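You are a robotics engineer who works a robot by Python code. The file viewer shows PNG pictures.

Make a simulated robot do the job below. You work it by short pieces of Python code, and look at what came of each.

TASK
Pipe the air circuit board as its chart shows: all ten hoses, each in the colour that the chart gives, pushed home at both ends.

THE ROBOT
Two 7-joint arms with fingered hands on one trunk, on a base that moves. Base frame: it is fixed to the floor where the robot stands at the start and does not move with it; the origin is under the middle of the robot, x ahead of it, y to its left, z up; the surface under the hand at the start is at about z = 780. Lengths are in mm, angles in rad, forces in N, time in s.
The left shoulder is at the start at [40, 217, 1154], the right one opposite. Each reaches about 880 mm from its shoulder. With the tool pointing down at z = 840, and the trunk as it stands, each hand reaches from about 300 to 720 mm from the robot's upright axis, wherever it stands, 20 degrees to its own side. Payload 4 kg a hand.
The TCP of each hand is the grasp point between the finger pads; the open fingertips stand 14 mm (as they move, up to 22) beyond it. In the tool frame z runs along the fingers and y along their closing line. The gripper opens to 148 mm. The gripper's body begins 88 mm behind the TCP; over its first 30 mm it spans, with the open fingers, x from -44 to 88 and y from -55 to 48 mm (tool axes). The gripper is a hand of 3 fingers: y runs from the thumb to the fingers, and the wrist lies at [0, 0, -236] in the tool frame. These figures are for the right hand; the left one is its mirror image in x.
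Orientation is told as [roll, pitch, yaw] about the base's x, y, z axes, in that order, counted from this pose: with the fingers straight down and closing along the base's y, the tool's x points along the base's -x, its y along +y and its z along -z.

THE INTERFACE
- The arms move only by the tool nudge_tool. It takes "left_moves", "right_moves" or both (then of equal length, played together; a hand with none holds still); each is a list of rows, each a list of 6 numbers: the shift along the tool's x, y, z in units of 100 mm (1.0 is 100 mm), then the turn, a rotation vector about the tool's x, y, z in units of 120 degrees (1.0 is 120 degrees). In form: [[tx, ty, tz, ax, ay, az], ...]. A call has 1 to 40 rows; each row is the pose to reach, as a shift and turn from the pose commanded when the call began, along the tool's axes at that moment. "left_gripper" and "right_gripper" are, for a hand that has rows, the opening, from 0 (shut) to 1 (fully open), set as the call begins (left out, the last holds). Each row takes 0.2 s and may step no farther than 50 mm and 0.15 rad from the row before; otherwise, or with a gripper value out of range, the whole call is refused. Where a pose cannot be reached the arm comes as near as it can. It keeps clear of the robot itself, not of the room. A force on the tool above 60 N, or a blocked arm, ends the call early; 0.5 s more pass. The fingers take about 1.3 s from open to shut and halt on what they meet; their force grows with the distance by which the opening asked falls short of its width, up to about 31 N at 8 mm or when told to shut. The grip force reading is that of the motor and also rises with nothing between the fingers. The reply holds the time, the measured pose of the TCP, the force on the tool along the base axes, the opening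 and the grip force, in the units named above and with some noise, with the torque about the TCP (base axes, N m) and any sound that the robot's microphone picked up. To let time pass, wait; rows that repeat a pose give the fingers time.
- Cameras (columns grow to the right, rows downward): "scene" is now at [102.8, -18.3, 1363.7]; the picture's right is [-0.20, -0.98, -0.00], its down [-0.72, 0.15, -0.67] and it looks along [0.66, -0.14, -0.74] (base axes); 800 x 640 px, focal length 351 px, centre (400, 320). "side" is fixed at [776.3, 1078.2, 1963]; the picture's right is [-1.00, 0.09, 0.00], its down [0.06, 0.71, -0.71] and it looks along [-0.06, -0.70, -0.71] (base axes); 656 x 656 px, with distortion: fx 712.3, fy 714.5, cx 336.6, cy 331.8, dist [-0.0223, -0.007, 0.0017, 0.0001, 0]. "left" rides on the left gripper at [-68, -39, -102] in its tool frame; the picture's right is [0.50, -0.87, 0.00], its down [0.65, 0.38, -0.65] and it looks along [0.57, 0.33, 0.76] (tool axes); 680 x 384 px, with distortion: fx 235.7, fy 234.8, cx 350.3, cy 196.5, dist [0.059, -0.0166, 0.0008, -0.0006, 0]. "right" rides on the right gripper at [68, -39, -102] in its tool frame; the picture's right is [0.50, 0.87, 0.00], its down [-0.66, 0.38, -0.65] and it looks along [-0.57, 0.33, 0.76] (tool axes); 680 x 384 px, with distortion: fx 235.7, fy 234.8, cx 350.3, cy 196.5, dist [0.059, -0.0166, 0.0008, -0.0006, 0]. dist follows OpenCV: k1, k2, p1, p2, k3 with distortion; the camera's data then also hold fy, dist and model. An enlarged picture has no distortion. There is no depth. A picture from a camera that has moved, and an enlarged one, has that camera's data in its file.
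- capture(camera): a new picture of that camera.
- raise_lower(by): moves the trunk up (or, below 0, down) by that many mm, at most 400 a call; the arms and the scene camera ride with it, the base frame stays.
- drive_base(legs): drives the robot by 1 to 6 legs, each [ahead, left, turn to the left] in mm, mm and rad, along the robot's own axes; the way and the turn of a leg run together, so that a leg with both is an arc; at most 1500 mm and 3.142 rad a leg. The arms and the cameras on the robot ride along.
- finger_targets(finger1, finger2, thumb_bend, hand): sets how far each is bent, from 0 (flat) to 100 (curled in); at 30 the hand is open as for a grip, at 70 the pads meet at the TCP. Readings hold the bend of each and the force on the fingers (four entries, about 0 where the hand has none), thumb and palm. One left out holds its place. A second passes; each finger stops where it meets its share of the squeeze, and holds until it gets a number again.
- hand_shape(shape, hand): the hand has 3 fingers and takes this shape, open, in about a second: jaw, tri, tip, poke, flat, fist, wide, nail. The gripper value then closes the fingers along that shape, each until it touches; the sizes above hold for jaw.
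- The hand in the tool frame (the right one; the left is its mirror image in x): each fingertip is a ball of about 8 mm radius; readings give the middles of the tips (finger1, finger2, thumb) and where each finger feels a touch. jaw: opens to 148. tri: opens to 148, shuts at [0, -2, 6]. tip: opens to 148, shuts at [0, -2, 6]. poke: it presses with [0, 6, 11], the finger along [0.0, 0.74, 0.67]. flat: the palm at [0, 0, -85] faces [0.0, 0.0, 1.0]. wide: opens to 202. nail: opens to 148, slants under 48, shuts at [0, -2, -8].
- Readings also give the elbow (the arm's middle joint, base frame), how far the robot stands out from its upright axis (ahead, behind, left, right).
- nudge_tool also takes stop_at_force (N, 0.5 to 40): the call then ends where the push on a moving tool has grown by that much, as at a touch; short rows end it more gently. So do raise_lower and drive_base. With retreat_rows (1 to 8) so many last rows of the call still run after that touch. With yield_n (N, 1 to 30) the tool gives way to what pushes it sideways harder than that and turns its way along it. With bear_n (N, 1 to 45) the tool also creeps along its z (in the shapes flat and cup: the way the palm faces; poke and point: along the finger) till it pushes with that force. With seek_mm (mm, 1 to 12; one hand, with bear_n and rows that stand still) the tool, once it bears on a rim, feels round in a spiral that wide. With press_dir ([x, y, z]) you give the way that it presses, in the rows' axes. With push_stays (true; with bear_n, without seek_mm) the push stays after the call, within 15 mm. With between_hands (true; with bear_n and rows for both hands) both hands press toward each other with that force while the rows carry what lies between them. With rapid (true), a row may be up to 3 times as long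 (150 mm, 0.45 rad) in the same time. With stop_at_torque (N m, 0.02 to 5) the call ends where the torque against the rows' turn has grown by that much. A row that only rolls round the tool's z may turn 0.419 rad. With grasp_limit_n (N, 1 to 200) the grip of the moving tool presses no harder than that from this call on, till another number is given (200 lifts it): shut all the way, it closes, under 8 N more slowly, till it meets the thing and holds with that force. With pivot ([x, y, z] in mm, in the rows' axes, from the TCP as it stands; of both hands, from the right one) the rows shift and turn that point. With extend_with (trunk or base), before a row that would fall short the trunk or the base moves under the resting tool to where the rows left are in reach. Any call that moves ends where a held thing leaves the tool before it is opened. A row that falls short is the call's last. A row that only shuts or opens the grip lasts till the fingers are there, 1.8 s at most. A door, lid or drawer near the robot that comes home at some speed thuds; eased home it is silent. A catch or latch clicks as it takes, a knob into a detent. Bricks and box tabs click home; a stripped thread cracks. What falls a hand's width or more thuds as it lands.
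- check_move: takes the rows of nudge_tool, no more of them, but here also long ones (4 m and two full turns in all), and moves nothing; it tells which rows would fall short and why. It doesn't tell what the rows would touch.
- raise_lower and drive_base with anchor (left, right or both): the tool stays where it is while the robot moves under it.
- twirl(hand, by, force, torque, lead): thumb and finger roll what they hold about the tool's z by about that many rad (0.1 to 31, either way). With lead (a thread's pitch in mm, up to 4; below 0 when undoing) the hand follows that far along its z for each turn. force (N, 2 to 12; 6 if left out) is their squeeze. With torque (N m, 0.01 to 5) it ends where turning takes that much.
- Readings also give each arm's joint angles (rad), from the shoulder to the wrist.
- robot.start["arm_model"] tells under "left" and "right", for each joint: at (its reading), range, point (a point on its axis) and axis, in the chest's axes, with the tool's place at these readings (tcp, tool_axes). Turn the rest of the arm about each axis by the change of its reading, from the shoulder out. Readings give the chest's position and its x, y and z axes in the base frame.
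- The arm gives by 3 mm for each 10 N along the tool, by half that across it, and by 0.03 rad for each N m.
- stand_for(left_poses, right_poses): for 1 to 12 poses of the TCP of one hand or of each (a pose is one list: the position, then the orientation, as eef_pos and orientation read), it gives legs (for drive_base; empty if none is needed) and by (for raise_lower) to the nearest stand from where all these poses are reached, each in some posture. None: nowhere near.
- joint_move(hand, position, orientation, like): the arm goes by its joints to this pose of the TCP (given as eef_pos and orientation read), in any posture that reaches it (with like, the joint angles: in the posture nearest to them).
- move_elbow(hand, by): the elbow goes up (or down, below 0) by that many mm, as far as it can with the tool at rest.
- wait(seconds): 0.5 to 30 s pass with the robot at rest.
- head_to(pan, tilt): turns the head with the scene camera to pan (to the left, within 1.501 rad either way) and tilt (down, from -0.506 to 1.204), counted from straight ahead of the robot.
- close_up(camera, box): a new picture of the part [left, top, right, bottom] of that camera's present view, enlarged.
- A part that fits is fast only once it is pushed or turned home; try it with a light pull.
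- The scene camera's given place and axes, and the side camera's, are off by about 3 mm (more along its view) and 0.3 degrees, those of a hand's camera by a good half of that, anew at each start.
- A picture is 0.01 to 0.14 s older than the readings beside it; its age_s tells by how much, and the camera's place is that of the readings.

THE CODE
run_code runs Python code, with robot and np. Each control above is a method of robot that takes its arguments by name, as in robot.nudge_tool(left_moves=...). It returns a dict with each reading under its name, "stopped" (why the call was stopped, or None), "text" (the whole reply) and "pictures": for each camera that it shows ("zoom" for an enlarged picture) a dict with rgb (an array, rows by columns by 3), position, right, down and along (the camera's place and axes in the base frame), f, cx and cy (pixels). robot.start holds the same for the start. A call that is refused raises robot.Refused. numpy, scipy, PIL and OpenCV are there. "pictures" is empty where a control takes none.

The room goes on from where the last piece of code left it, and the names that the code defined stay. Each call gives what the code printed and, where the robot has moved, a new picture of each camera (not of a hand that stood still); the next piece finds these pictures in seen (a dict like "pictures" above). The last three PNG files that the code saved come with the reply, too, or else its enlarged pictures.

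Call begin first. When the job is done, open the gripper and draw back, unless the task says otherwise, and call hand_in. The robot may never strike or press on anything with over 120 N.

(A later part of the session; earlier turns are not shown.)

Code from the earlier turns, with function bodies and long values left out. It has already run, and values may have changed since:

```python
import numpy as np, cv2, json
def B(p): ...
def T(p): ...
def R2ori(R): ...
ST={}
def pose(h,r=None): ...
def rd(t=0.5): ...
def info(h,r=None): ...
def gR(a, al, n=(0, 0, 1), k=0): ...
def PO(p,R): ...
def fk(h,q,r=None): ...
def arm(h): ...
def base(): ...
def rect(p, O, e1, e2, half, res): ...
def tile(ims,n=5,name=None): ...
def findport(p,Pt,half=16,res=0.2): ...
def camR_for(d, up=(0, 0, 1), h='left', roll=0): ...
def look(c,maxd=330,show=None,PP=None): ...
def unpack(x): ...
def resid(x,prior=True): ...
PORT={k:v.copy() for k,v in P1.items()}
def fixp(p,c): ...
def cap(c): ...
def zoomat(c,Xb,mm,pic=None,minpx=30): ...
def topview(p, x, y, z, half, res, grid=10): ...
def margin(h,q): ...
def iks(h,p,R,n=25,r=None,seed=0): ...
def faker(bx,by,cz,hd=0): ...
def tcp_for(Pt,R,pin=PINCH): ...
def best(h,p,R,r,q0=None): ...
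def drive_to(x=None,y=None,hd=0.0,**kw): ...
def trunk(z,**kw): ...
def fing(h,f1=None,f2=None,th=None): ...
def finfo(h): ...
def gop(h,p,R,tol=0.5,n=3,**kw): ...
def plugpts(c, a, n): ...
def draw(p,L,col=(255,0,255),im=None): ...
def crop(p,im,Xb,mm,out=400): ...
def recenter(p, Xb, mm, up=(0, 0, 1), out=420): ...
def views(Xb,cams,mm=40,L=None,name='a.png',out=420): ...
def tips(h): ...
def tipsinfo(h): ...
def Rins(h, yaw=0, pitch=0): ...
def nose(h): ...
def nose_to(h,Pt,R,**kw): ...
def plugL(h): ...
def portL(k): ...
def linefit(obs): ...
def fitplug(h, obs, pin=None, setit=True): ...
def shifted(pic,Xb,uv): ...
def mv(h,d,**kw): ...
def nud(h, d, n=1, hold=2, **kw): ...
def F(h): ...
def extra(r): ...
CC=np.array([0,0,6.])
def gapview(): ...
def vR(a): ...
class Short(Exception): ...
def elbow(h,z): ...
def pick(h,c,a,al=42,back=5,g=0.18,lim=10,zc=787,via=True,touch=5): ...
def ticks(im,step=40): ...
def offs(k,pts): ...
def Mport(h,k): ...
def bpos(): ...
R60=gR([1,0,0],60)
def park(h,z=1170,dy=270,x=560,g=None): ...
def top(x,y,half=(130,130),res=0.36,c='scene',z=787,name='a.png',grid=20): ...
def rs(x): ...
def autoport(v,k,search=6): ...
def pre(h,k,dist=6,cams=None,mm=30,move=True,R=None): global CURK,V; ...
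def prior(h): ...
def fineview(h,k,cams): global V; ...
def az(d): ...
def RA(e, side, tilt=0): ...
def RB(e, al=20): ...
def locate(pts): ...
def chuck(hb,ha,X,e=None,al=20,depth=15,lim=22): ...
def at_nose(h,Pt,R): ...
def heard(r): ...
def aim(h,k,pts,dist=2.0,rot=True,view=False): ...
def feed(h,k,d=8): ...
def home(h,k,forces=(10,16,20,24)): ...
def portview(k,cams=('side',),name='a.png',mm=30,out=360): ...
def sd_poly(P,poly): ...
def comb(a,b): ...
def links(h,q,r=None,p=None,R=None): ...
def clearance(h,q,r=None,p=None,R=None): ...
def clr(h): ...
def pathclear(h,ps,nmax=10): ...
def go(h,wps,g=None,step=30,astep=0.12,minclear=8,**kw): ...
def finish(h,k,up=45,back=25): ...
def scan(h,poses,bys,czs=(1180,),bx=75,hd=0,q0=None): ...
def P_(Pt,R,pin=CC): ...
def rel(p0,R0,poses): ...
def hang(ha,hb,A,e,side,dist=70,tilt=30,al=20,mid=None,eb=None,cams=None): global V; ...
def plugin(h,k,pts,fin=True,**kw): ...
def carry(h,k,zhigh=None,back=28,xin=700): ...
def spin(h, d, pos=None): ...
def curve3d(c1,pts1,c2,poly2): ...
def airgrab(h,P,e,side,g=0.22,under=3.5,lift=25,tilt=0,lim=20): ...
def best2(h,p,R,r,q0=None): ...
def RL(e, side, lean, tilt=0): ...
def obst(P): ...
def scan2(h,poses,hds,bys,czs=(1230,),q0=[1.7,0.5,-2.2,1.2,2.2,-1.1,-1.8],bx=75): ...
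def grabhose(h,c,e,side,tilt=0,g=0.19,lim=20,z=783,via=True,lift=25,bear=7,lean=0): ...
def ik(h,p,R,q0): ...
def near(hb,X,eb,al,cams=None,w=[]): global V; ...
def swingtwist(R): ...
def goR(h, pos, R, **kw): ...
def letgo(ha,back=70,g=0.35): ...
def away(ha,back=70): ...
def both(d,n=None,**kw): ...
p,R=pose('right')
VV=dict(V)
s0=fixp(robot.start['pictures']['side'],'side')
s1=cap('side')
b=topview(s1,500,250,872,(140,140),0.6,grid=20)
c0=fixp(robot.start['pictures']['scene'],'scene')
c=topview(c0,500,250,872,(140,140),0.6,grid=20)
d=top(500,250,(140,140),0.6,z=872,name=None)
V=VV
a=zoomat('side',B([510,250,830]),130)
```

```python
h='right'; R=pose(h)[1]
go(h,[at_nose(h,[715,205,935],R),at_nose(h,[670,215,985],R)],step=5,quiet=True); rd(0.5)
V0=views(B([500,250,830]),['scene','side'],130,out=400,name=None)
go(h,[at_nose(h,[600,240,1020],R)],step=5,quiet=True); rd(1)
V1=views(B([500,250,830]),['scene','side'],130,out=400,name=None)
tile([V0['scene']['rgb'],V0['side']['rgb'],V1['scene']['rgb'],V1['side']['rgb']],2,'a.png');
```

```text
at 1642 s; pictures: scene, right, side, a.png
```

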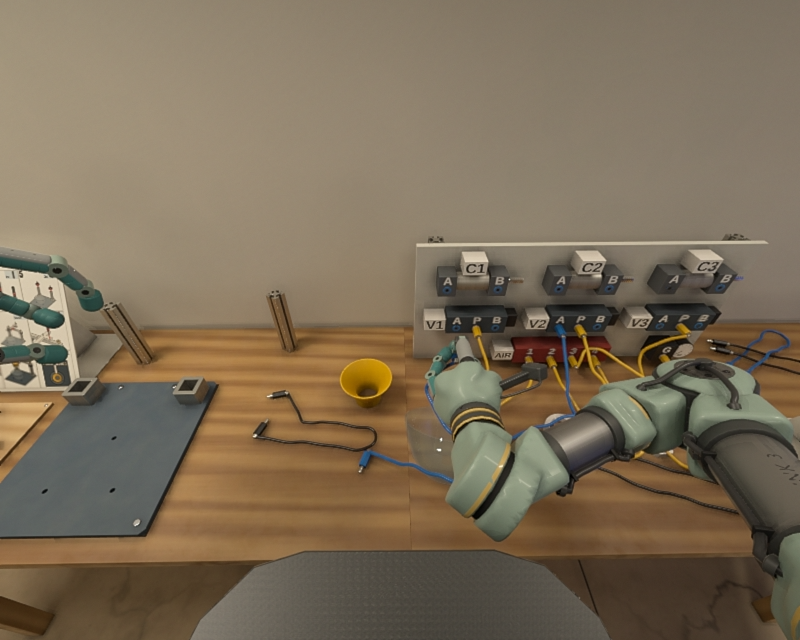

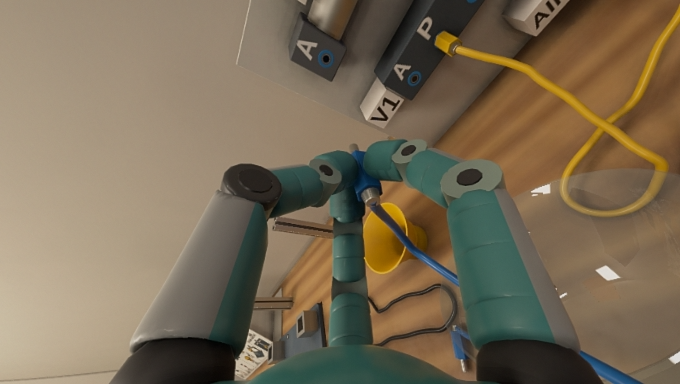

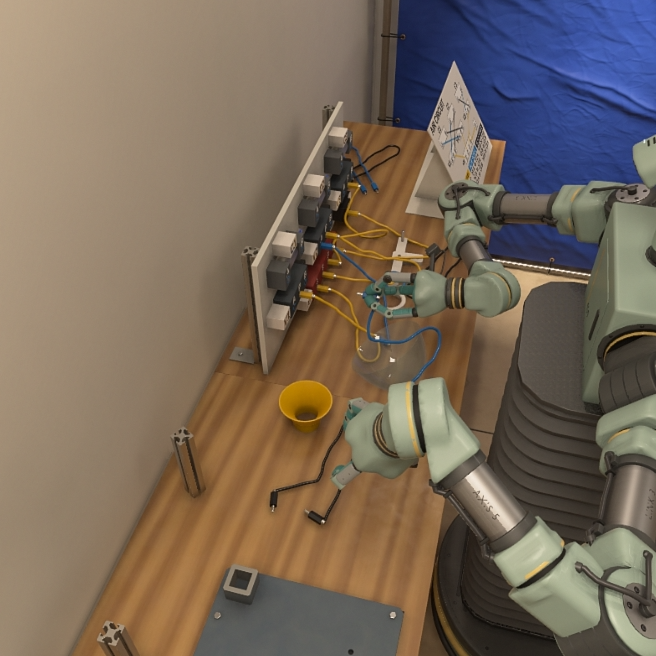

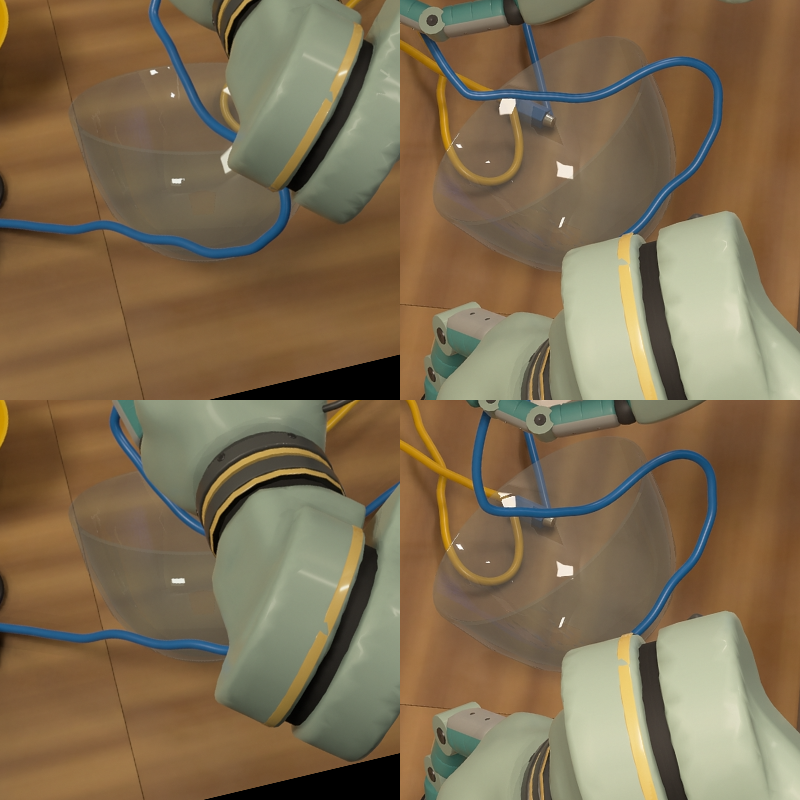

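```python
h='right'
go(h,[(B([540,250,1090]),gR([1,0,0],45)),(B([520,330,1170]),R60)],step=8,astep=0.05,quiet=True); rd(1); finfo(h)
V=views(B([510,250,830]),['scene','side','right'],130,out=400)
```

```text
right bend [67.0, 70.0, 70.0] tips [[13.2, 8.2, 5.0], [-10.6, 1.3, 4.0], [-0.3, -4.6, 3.9]] ff [18.8, 17.2, 0.0, 0.0, 9.8, 0.0] gf 18.0 [('right_touch', [[8.2, 6.7, 4.8], [-5.2, 2.9, 5.2], [-1.2, 0.1, 4.4]])]
at 1649 s; pictures: scene, right, side, a.png
```

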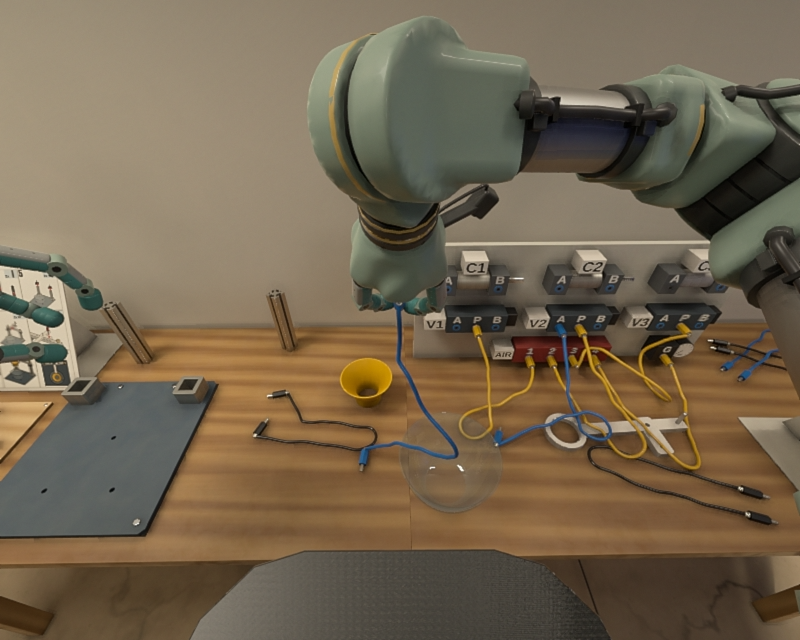

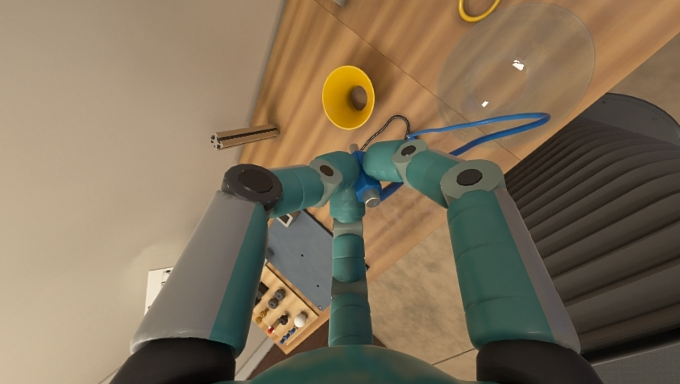

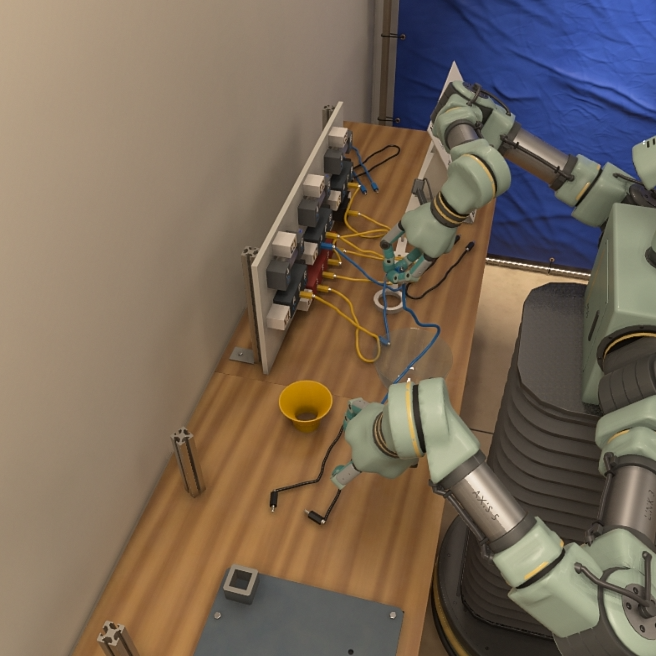

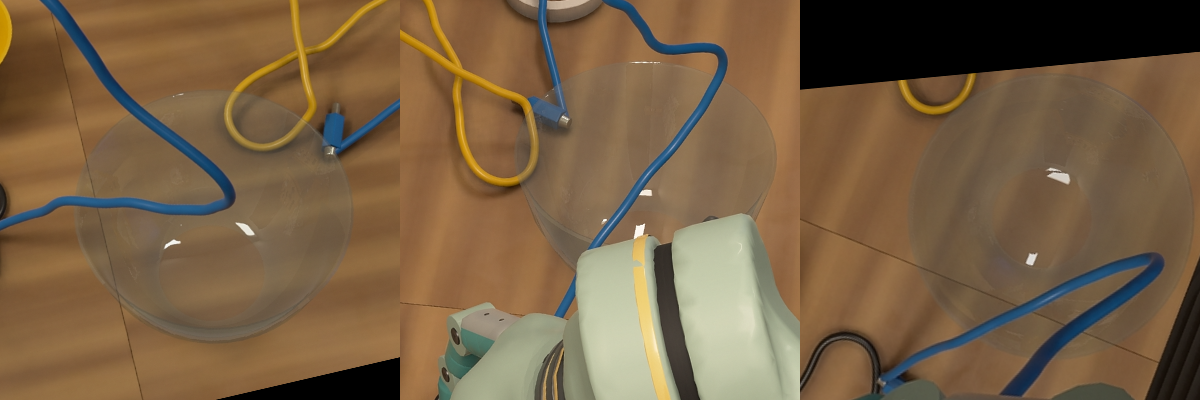

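```python
s1=cap('side'); a=topview(s0,480,250,872,(120,120),0.6,grid=20); b=topview(s1,480,250,872,(120,120),0.6,grid=20)
d=top(480,250,(120,120),0.6,z=872,name=None)
tile([a,b,d],3,'b.png')
V=views(pose('right')[0]+pose('right')[1]@np.array([0,0,10.]),['right','scene','side'],40,out=400)
```

```text
at 1649 s; pictures: b.png, a.png
```

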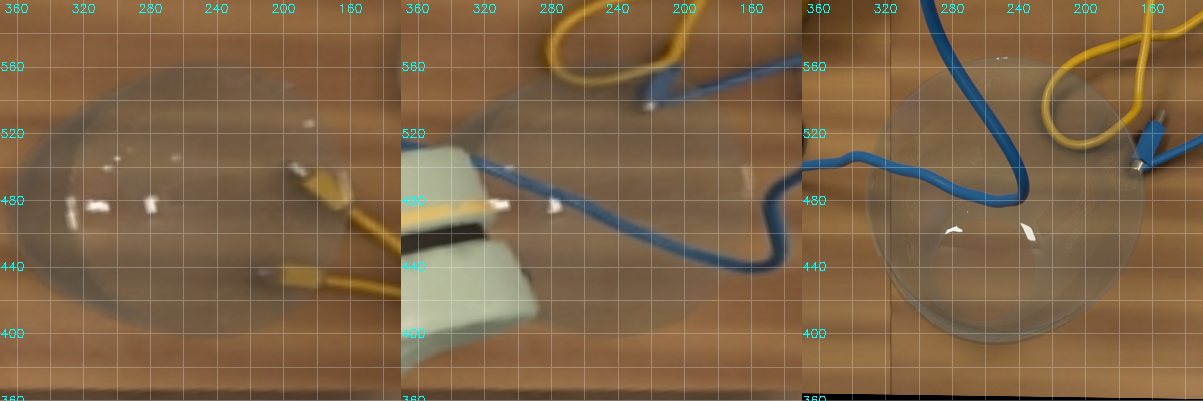

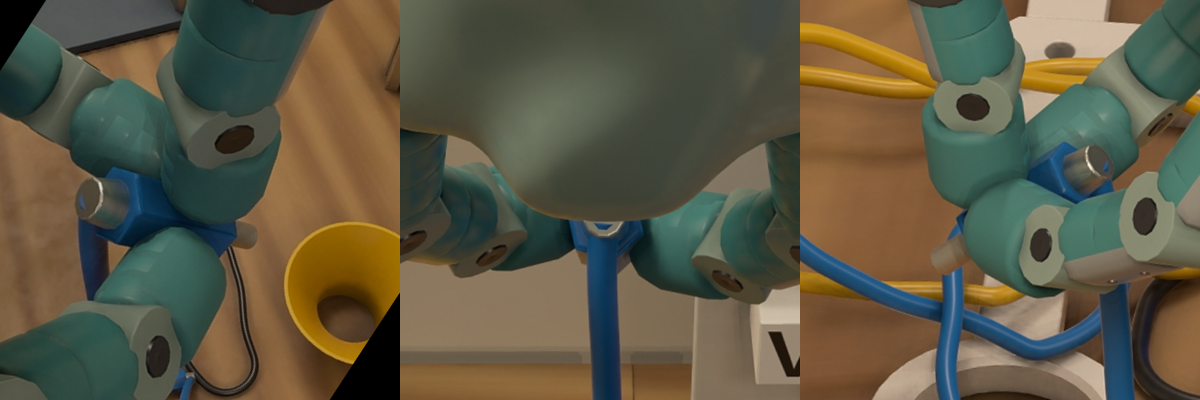

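```python
nud('right',[0,0,0],hold=0,grasp_limit_n=10)
drive_to(75,540); finfo('right'); info('right')
R=gR([1,0,0],80); go('right',[(B([490,600,1020]),gR([1,0,0],70)),(B([450,640,880]),R)],step=14,quiet=True); finfo('right'); arm('right')
top(500,520,(230,150),0.5,name='a.png');
```

```text
base [ 75.5 538.6] -0.007 chest z 1200.4
right bend [66.0, 69.0, 70.0] tips [[12.7, 9.3, 6.3], [-10.1, 3.6, 4.9], [0.7, -4.9, 4.1]] ff [9.8, 9.2, 0.0, 0.0, 3.6, 0.0] gf 10.3 [('right_touch', [[7.8, 7.0, 5.4], [-4.8, 4.1, 3.7], [-0.8, -0.1, 5.1]])]
right T [ 521.6  539.3 1169.2] z [ 0.5  -0.   -0.86] y [-0.86  0.   -0.5 ] F [ 0.3  1.4 -0.7] w 8.2 gf 10.3 stop None
right bend [66.0, 70.0, 69.0] tips [[12.8, 6.9, 6.8], [-10.1, 2.2, 3.4], [0.9, -5.8, 4.2]] ff [8.6, 7.9, 0.0, 0.1, 6.2, 0.0] gf 9.8 [('right_touch', [[7.5, 5.2, 5.1], [-5.2, 2.9, 3.7], [-0.5, 0.0, 5.0]])]
right q [1.269, -0.04, -1.555, 1.871, 1.871, -2.161, -0.525] elbow [ 463.  370. 1092.] wrist [ 405.  642. 1114.]
at 1658 s; pictures: scene, right, left, side, a.png
```

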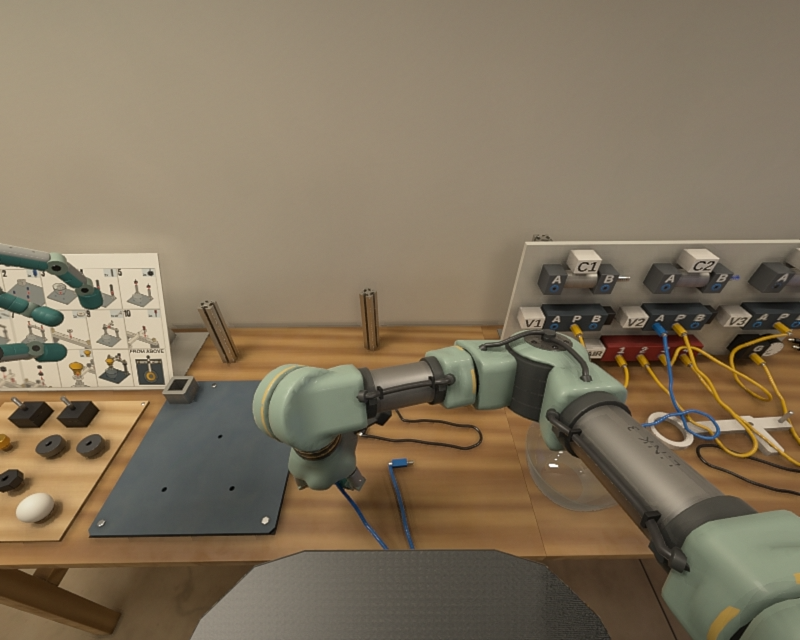

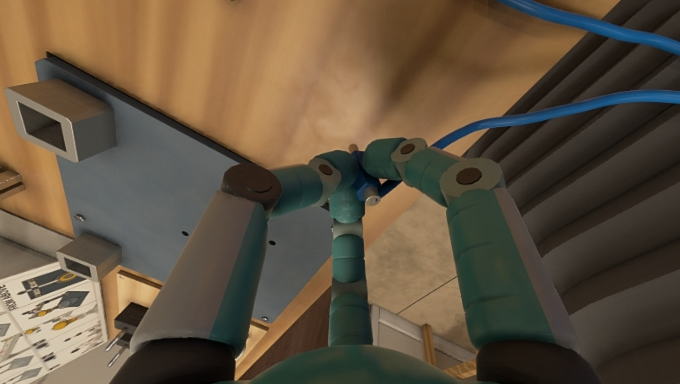

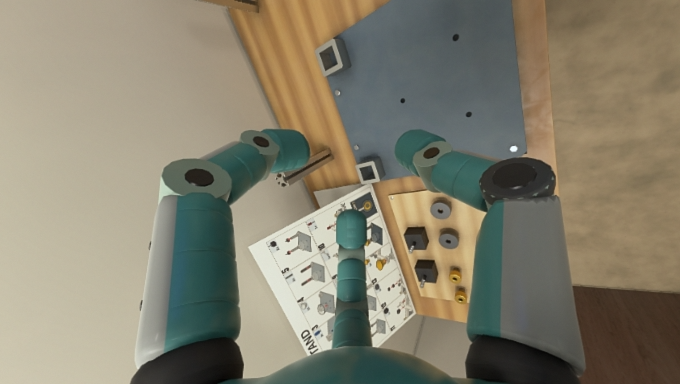

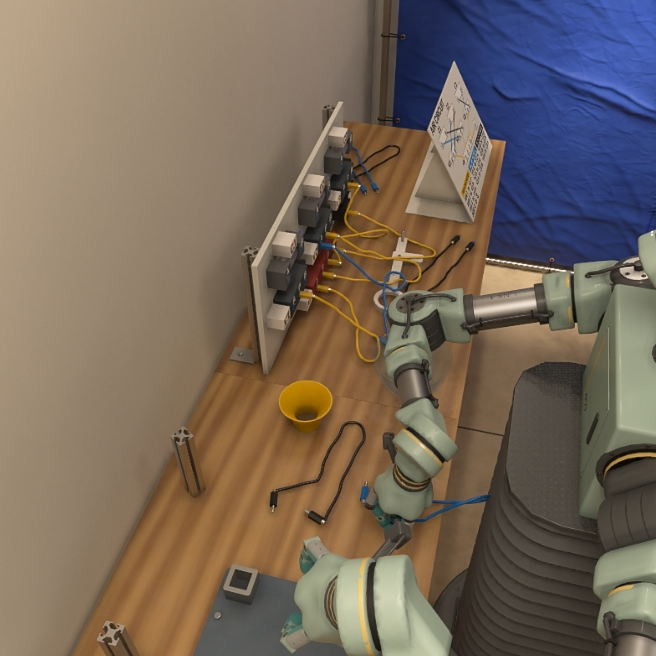

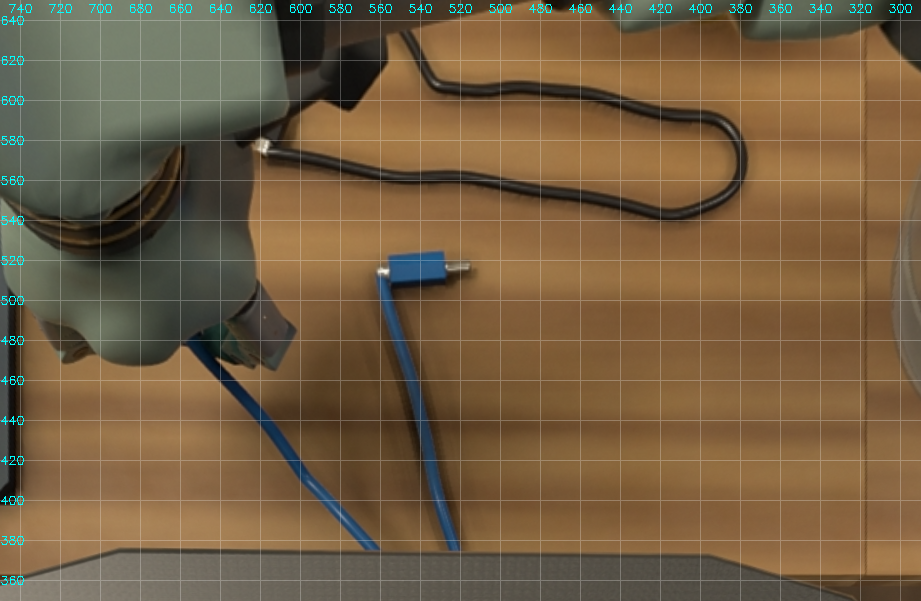

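```python
R=R60; go('right',[(B([560,670,870]),gR([1,0,0],70)),(B([655,685,845]),R)],step=12,quiet=True); finfo('right'); clr('right')
go('right',[(B([660,688,812]),R)],step=3,quiet=True,stop_at_force=2); print(T(pose('right')[0]))
nud('right',[0,0,0],hold=4,right_gripper=0.25,grasp_limit_n=20)
go('right',[(B([630,680,900]),R),(B([560,300,1130]),R)],quiet=True)
top(520,560,(200,200),0.5,name='a.png');
```

```text
right bend [66.0, 70.0, 69.0] tips [[14.0, 7.4, 6.0], [-10.1, 2.2, 3.4], [-0.1, -5.3, 4.1]] ff [8.5, 7.7, 0.0, 0.0, 6.2, 0.0] gf 10.1 [('right_touch', [[7.8, 5.4, 5.0], [-4.9, 3.1, 4.9], [0.5, 0.1, 4.8]])]
right clear {}
[659.62 688.48 810.3 ]
at 1673 s; pictures: scene, right, side, a.png
```

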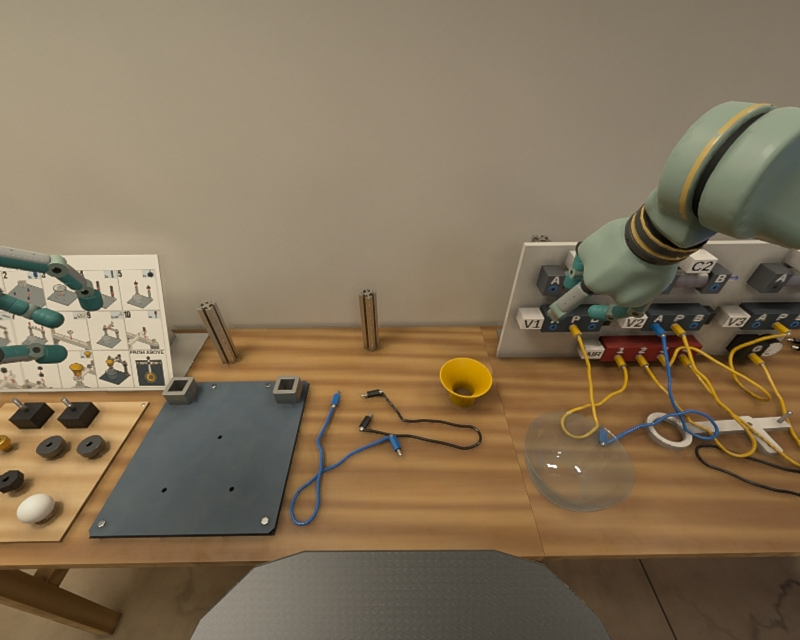

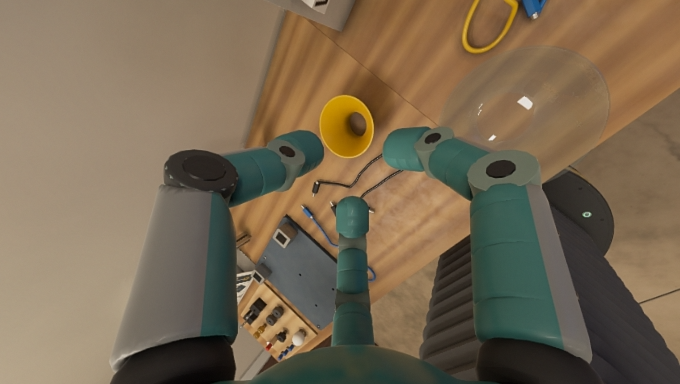

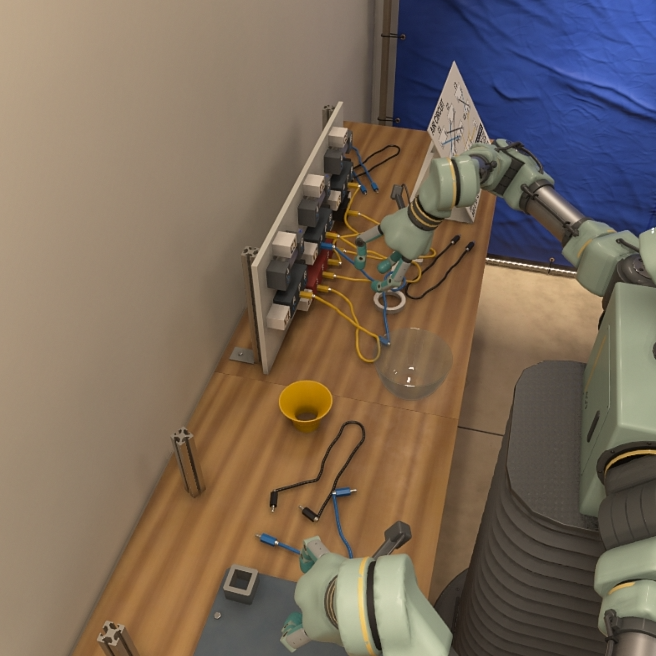

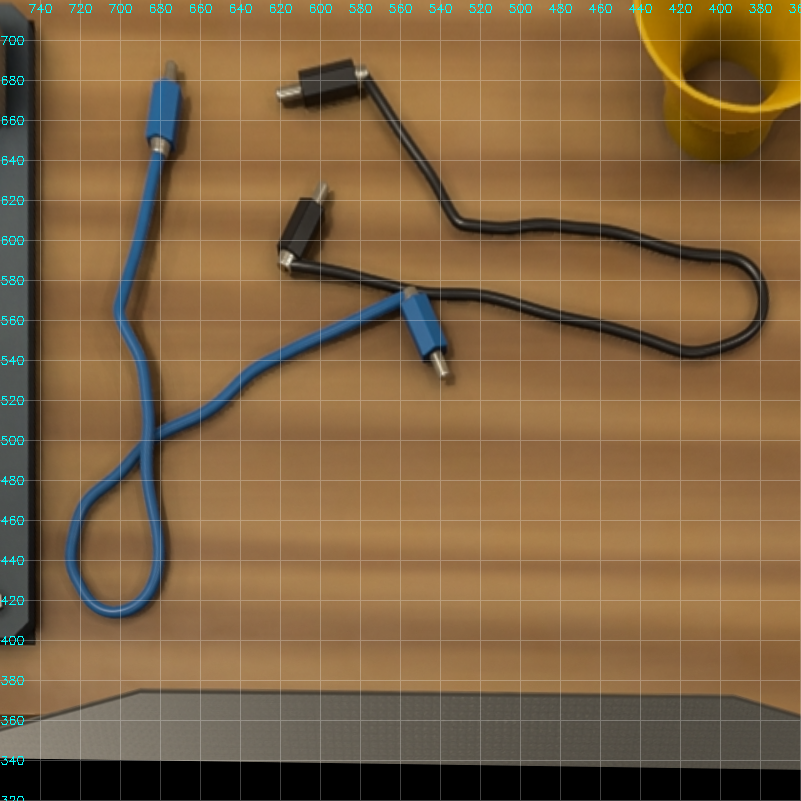

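```python
import inspect
names=[n for n,v in globals().items() if inspect.isfunction(v) and not n.startswith('_')]
rd(); base(); info('left'); info('right')
im=top(560,560,half=(260,190),res=0.5,name='a.png')
from PIL import Image
Image.fromarray(cap('scene')['rgb']).save('b.png'); Image.fromarray(cap('side')['rgb']).save('c.png')
```

```text
base [ 75.4 538.7] -0.007 chest z 1200.3
left T [ 491.5  918.7 1158.2] z [ 0.35 -0.35 -0.87] y [0.94 0.15 0.32] F [-0.7 -0.1  0.4] w 51.9 gf 0.1 stop None
right T [ 558.7  297.8 1132. ] z [ 0.5   0.   -0.87] y [-0.87 -0.   -0.5 ] F [ 0.4 -0.4  0.2] w 36.9 gf 0.2 stop None
at 1673 s; pictures: scene, side, a.png, b.png, c.png
```

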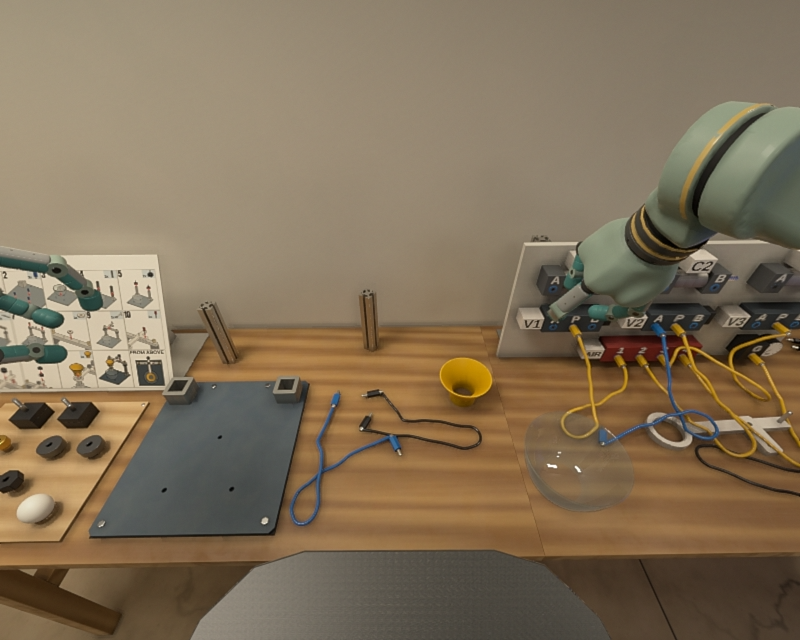

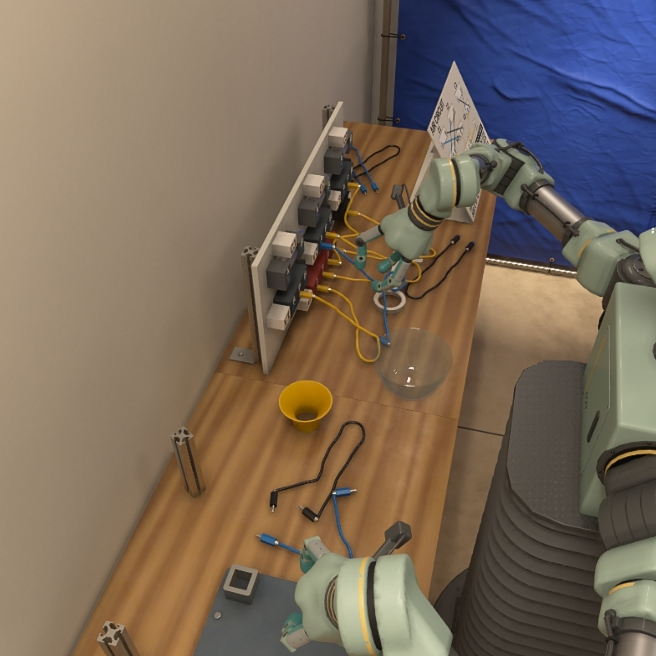

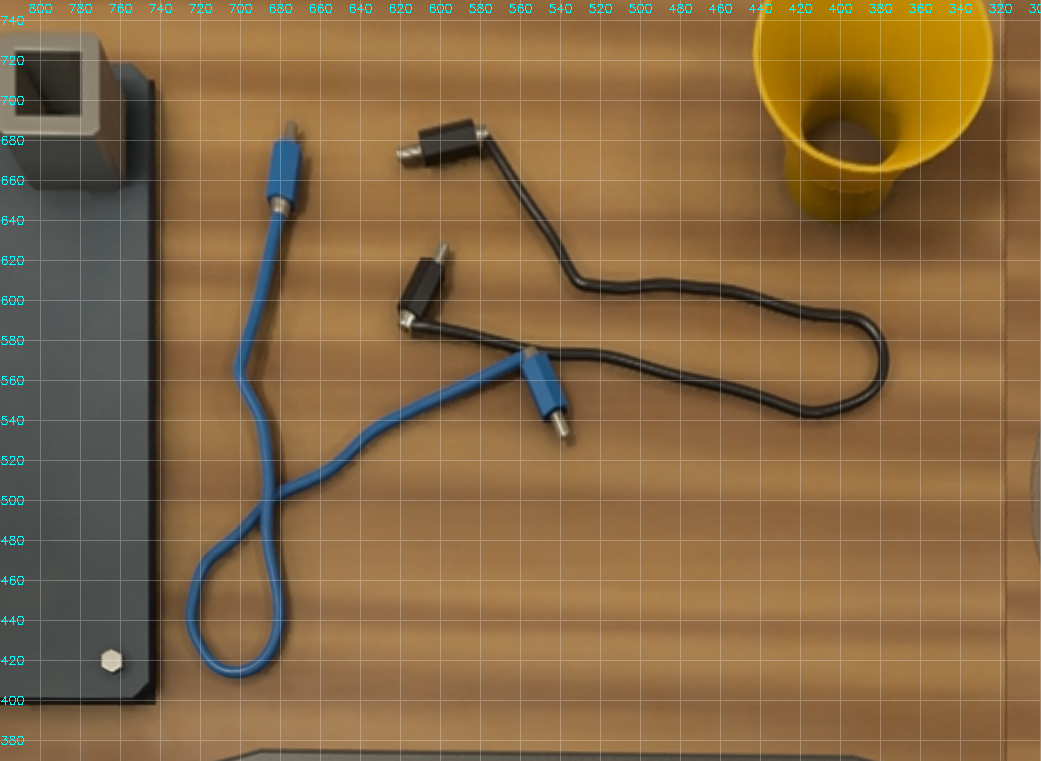

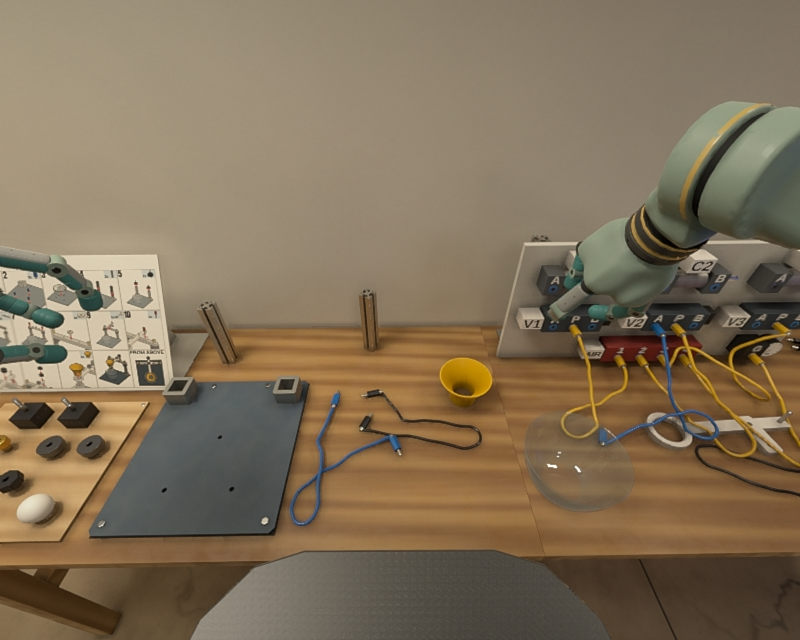

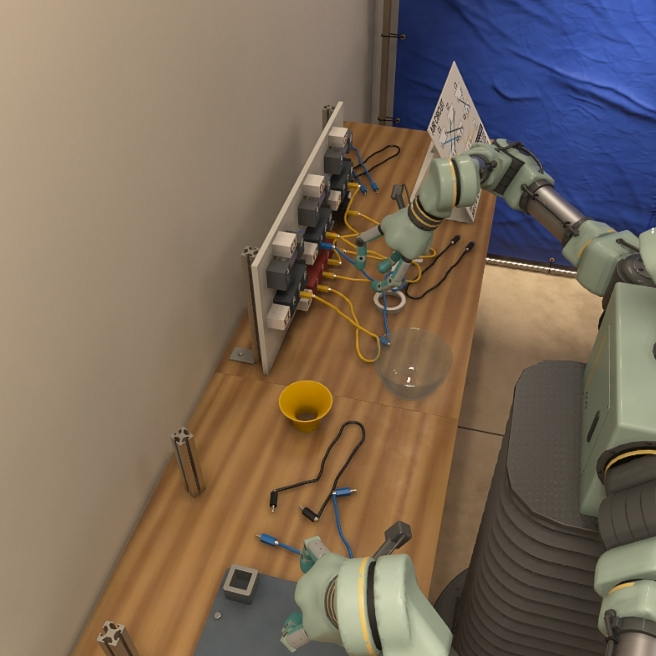

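```python
print({k:v for k,v in robot.start.items() if k not in ('pictures','arm_model','text')}.keys())
print(robot.stand_for(left_poses=[list(map(float,B([520,650,1450])))+list(map(float,R2ori(RA(-95,-1,30))))])['text'])
R=RA(-62,-1); P=np.array([540,622,0.])
goR('left',[520,760,1050],R,g=0.19)
go('left',[(tcp_for(P+[0,0,890],R,CC),R)],quiet=True); arm('left'); clr('left'); rd()
top(540,622,half=(110,90),res=0.25,c='left',grid=10)
```

```text
dict_keys(['stopped', 't', 'left_eef_pos', 'left_orientation', 'left_ft_force', 'left_torque', 'left_gripper_width', 'left_gripper_force', 'left_shape', 'left_bend', 'left_finger forces', 'left_fingertips', 'left_joint angles', 'left_elbow', 'right_eef_pos', 'right_orientation', 'right_ft_force', 'right_torque', 'right_gripper_width', 'right_gripper_force', 'right_shape', 'right_bend', 'right_finger forces', 'right_fingertips', 'right_joint angles', 'right_elbow', 'trunk travel left (down, up)', 'robot x, y, heading', 'stands out', 'chest position', 'chest axes', 'head pan, tilt'])
legs: [[75.0, 0.0, 0.0]]
by: 100.0
left q [1.733, 0.384, -2.026, 1.838, 2.002, -1.363, 2.292] elbow [ 467.  869. 1244.] wrist [ 536.  622. 1133.]
left clear {}
at 1679 s; pictures: scene, left, side, a.png
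```

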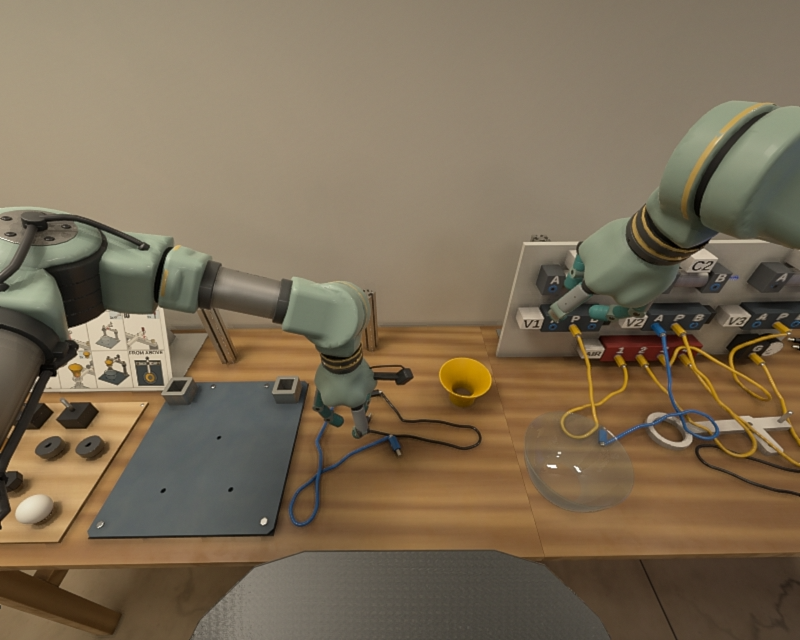

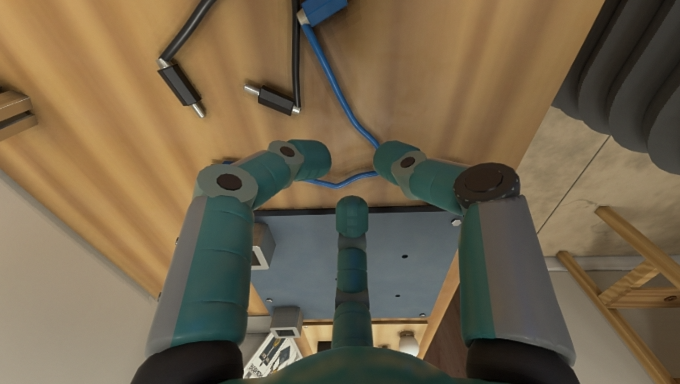

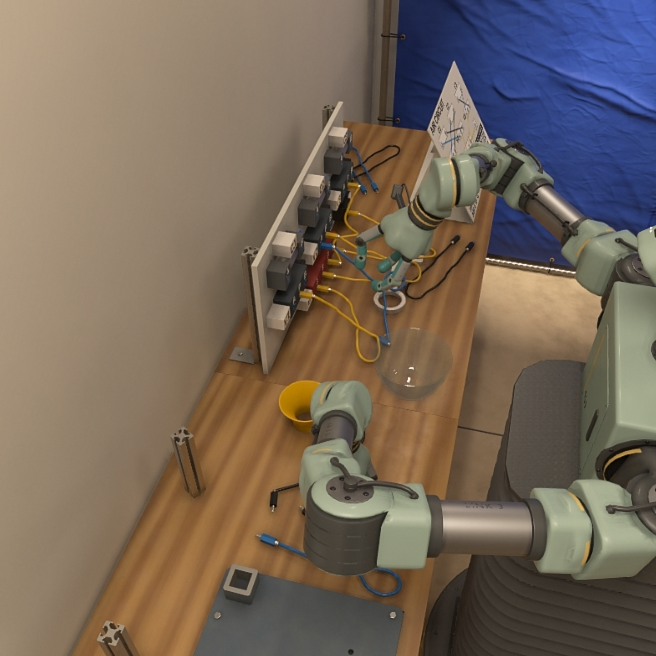

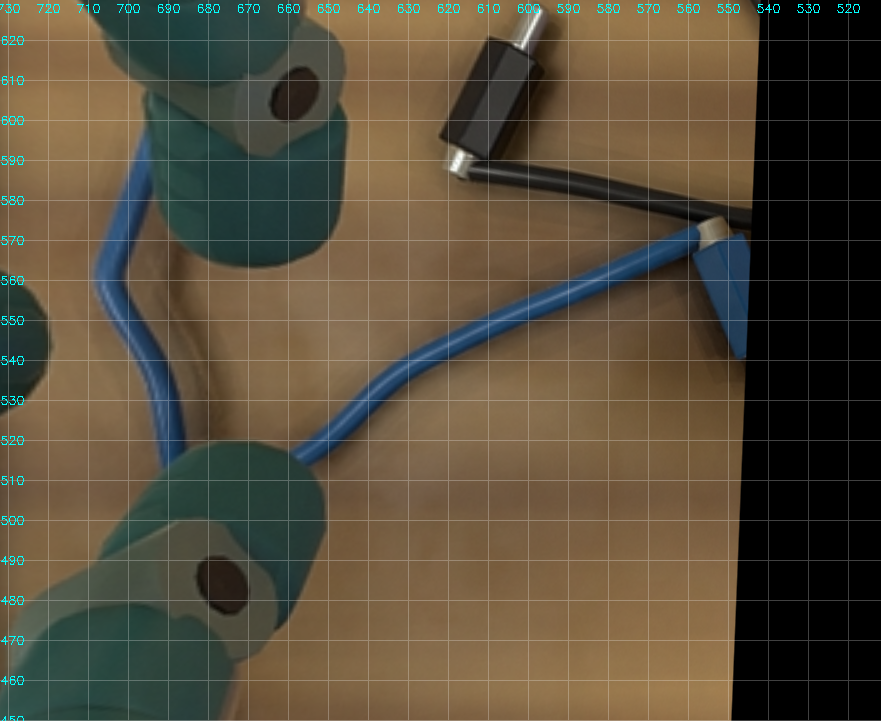

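```python
print(ST['r']['trunk travel left (down, up)'], ST['r']['chest position'])
grabhose('left',(542,623),-65,-1,via=False,lift=40)
```

```text
[-371.0, 134.0] [257.3, 483.7, 1200.9]
left clear {}
down: tips [[562.4, 609.6, 788.7], [546.7, 644.4, 788.3], [524.3, 612.5, 788.8]] F [-0.4  0.7  5.7] [3.1, 3.2, 0.1, 0.0, 0.1, 0.0]
shut z [791.3 791.2 789.7] [ 0.6 -0.   7.6]
left clear {}
tips [[-3.8, 4.2, 5.3], [5.2, 3.7, 5.4], [-0.2, -7.3, 6.9]] w 0.0 None
at 1691 s; pictures: scene, left, side
```

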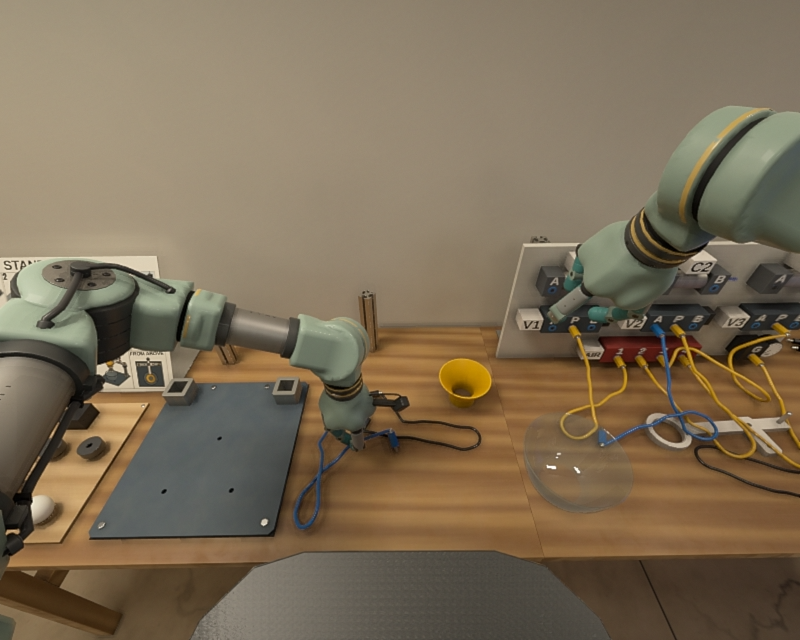

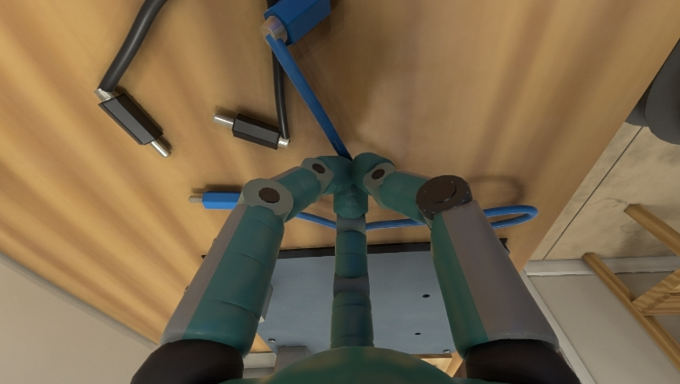

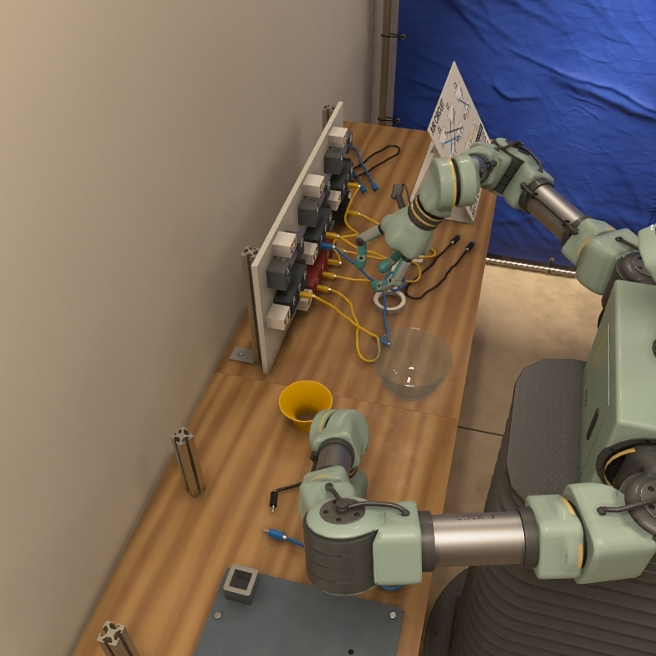

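```python
p,R=pose('left')
go('left',[(B([530,630,900]),R),(B([520,650,1000]),RA(-80,-1,15)),(B([510,660,1100]),RA(-95,-1,30))],step=20,astep=0.08,quiet=True); arm('left')
scan('left',[(B([500,620,z]),RA(-95,-1,t)) for z,t in ((1300,30),(1350,45),(1390,55),(1410,65))],[538],czs=(1330,),q0=np.array(ST['r']['left_joint angles']))
rd(1)
```

```text
left q [1.869, 0.86, -1.625, 1.979, 2.485, -1.424, 1.415] elbow [ 372. 1015. 1278.] wrist [ 515.  777. 1308.]
left 538 1330 ok m0.02 q7 1.1 elz 1537 wall (335, 'fore') | ok m0.01 q7 1.2 elz 1469 wall (331, 'fore') | ok m0.01 q7 1.3 elz 1422 wall (328, 'fore') | ok m0.01 q7 1.3 elz 1383 wall (327, 'fore')
at 1696 s; pictures: scene, left, side
```

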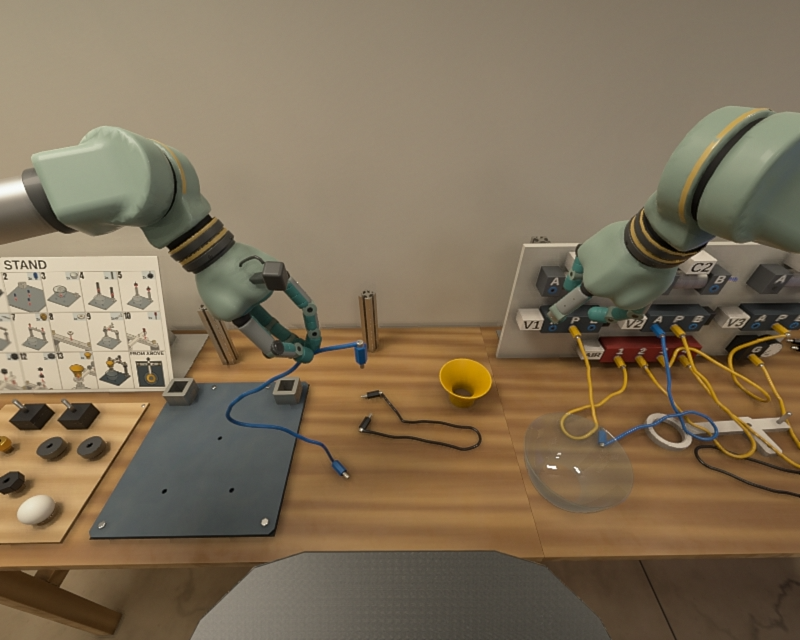

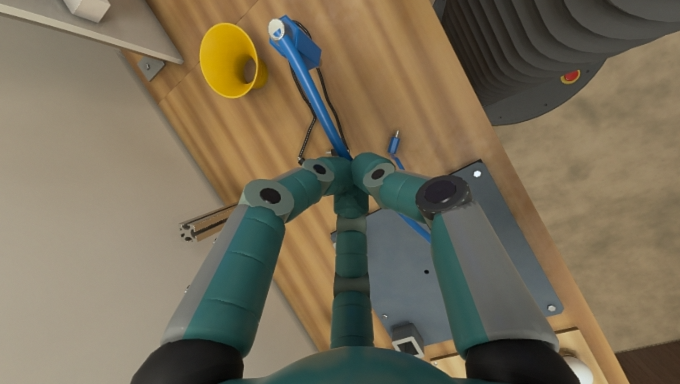

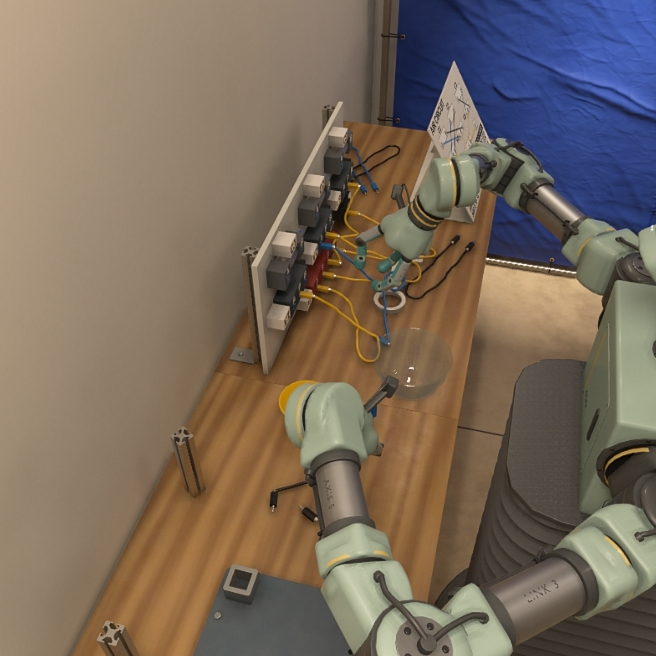

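```python
trunk(1328)
go('left',[(B([510,640,1340]),RA(-95,-1,45))],step=15,astep=0.06,quiet=True); arm('left'); rd(2)
V=views(B([510,650,1080]),['scene','side','left'],330,out=500)
```

```text
left q [1.918, 0.88, -1.461, 1.841, 2.77, -1.449, 1.351] elbow [ 362. 1020. 1420.] wrist [ 521.  809. 1510.]
at 1706 s; pictures: scene, right, left, side, a.png
```

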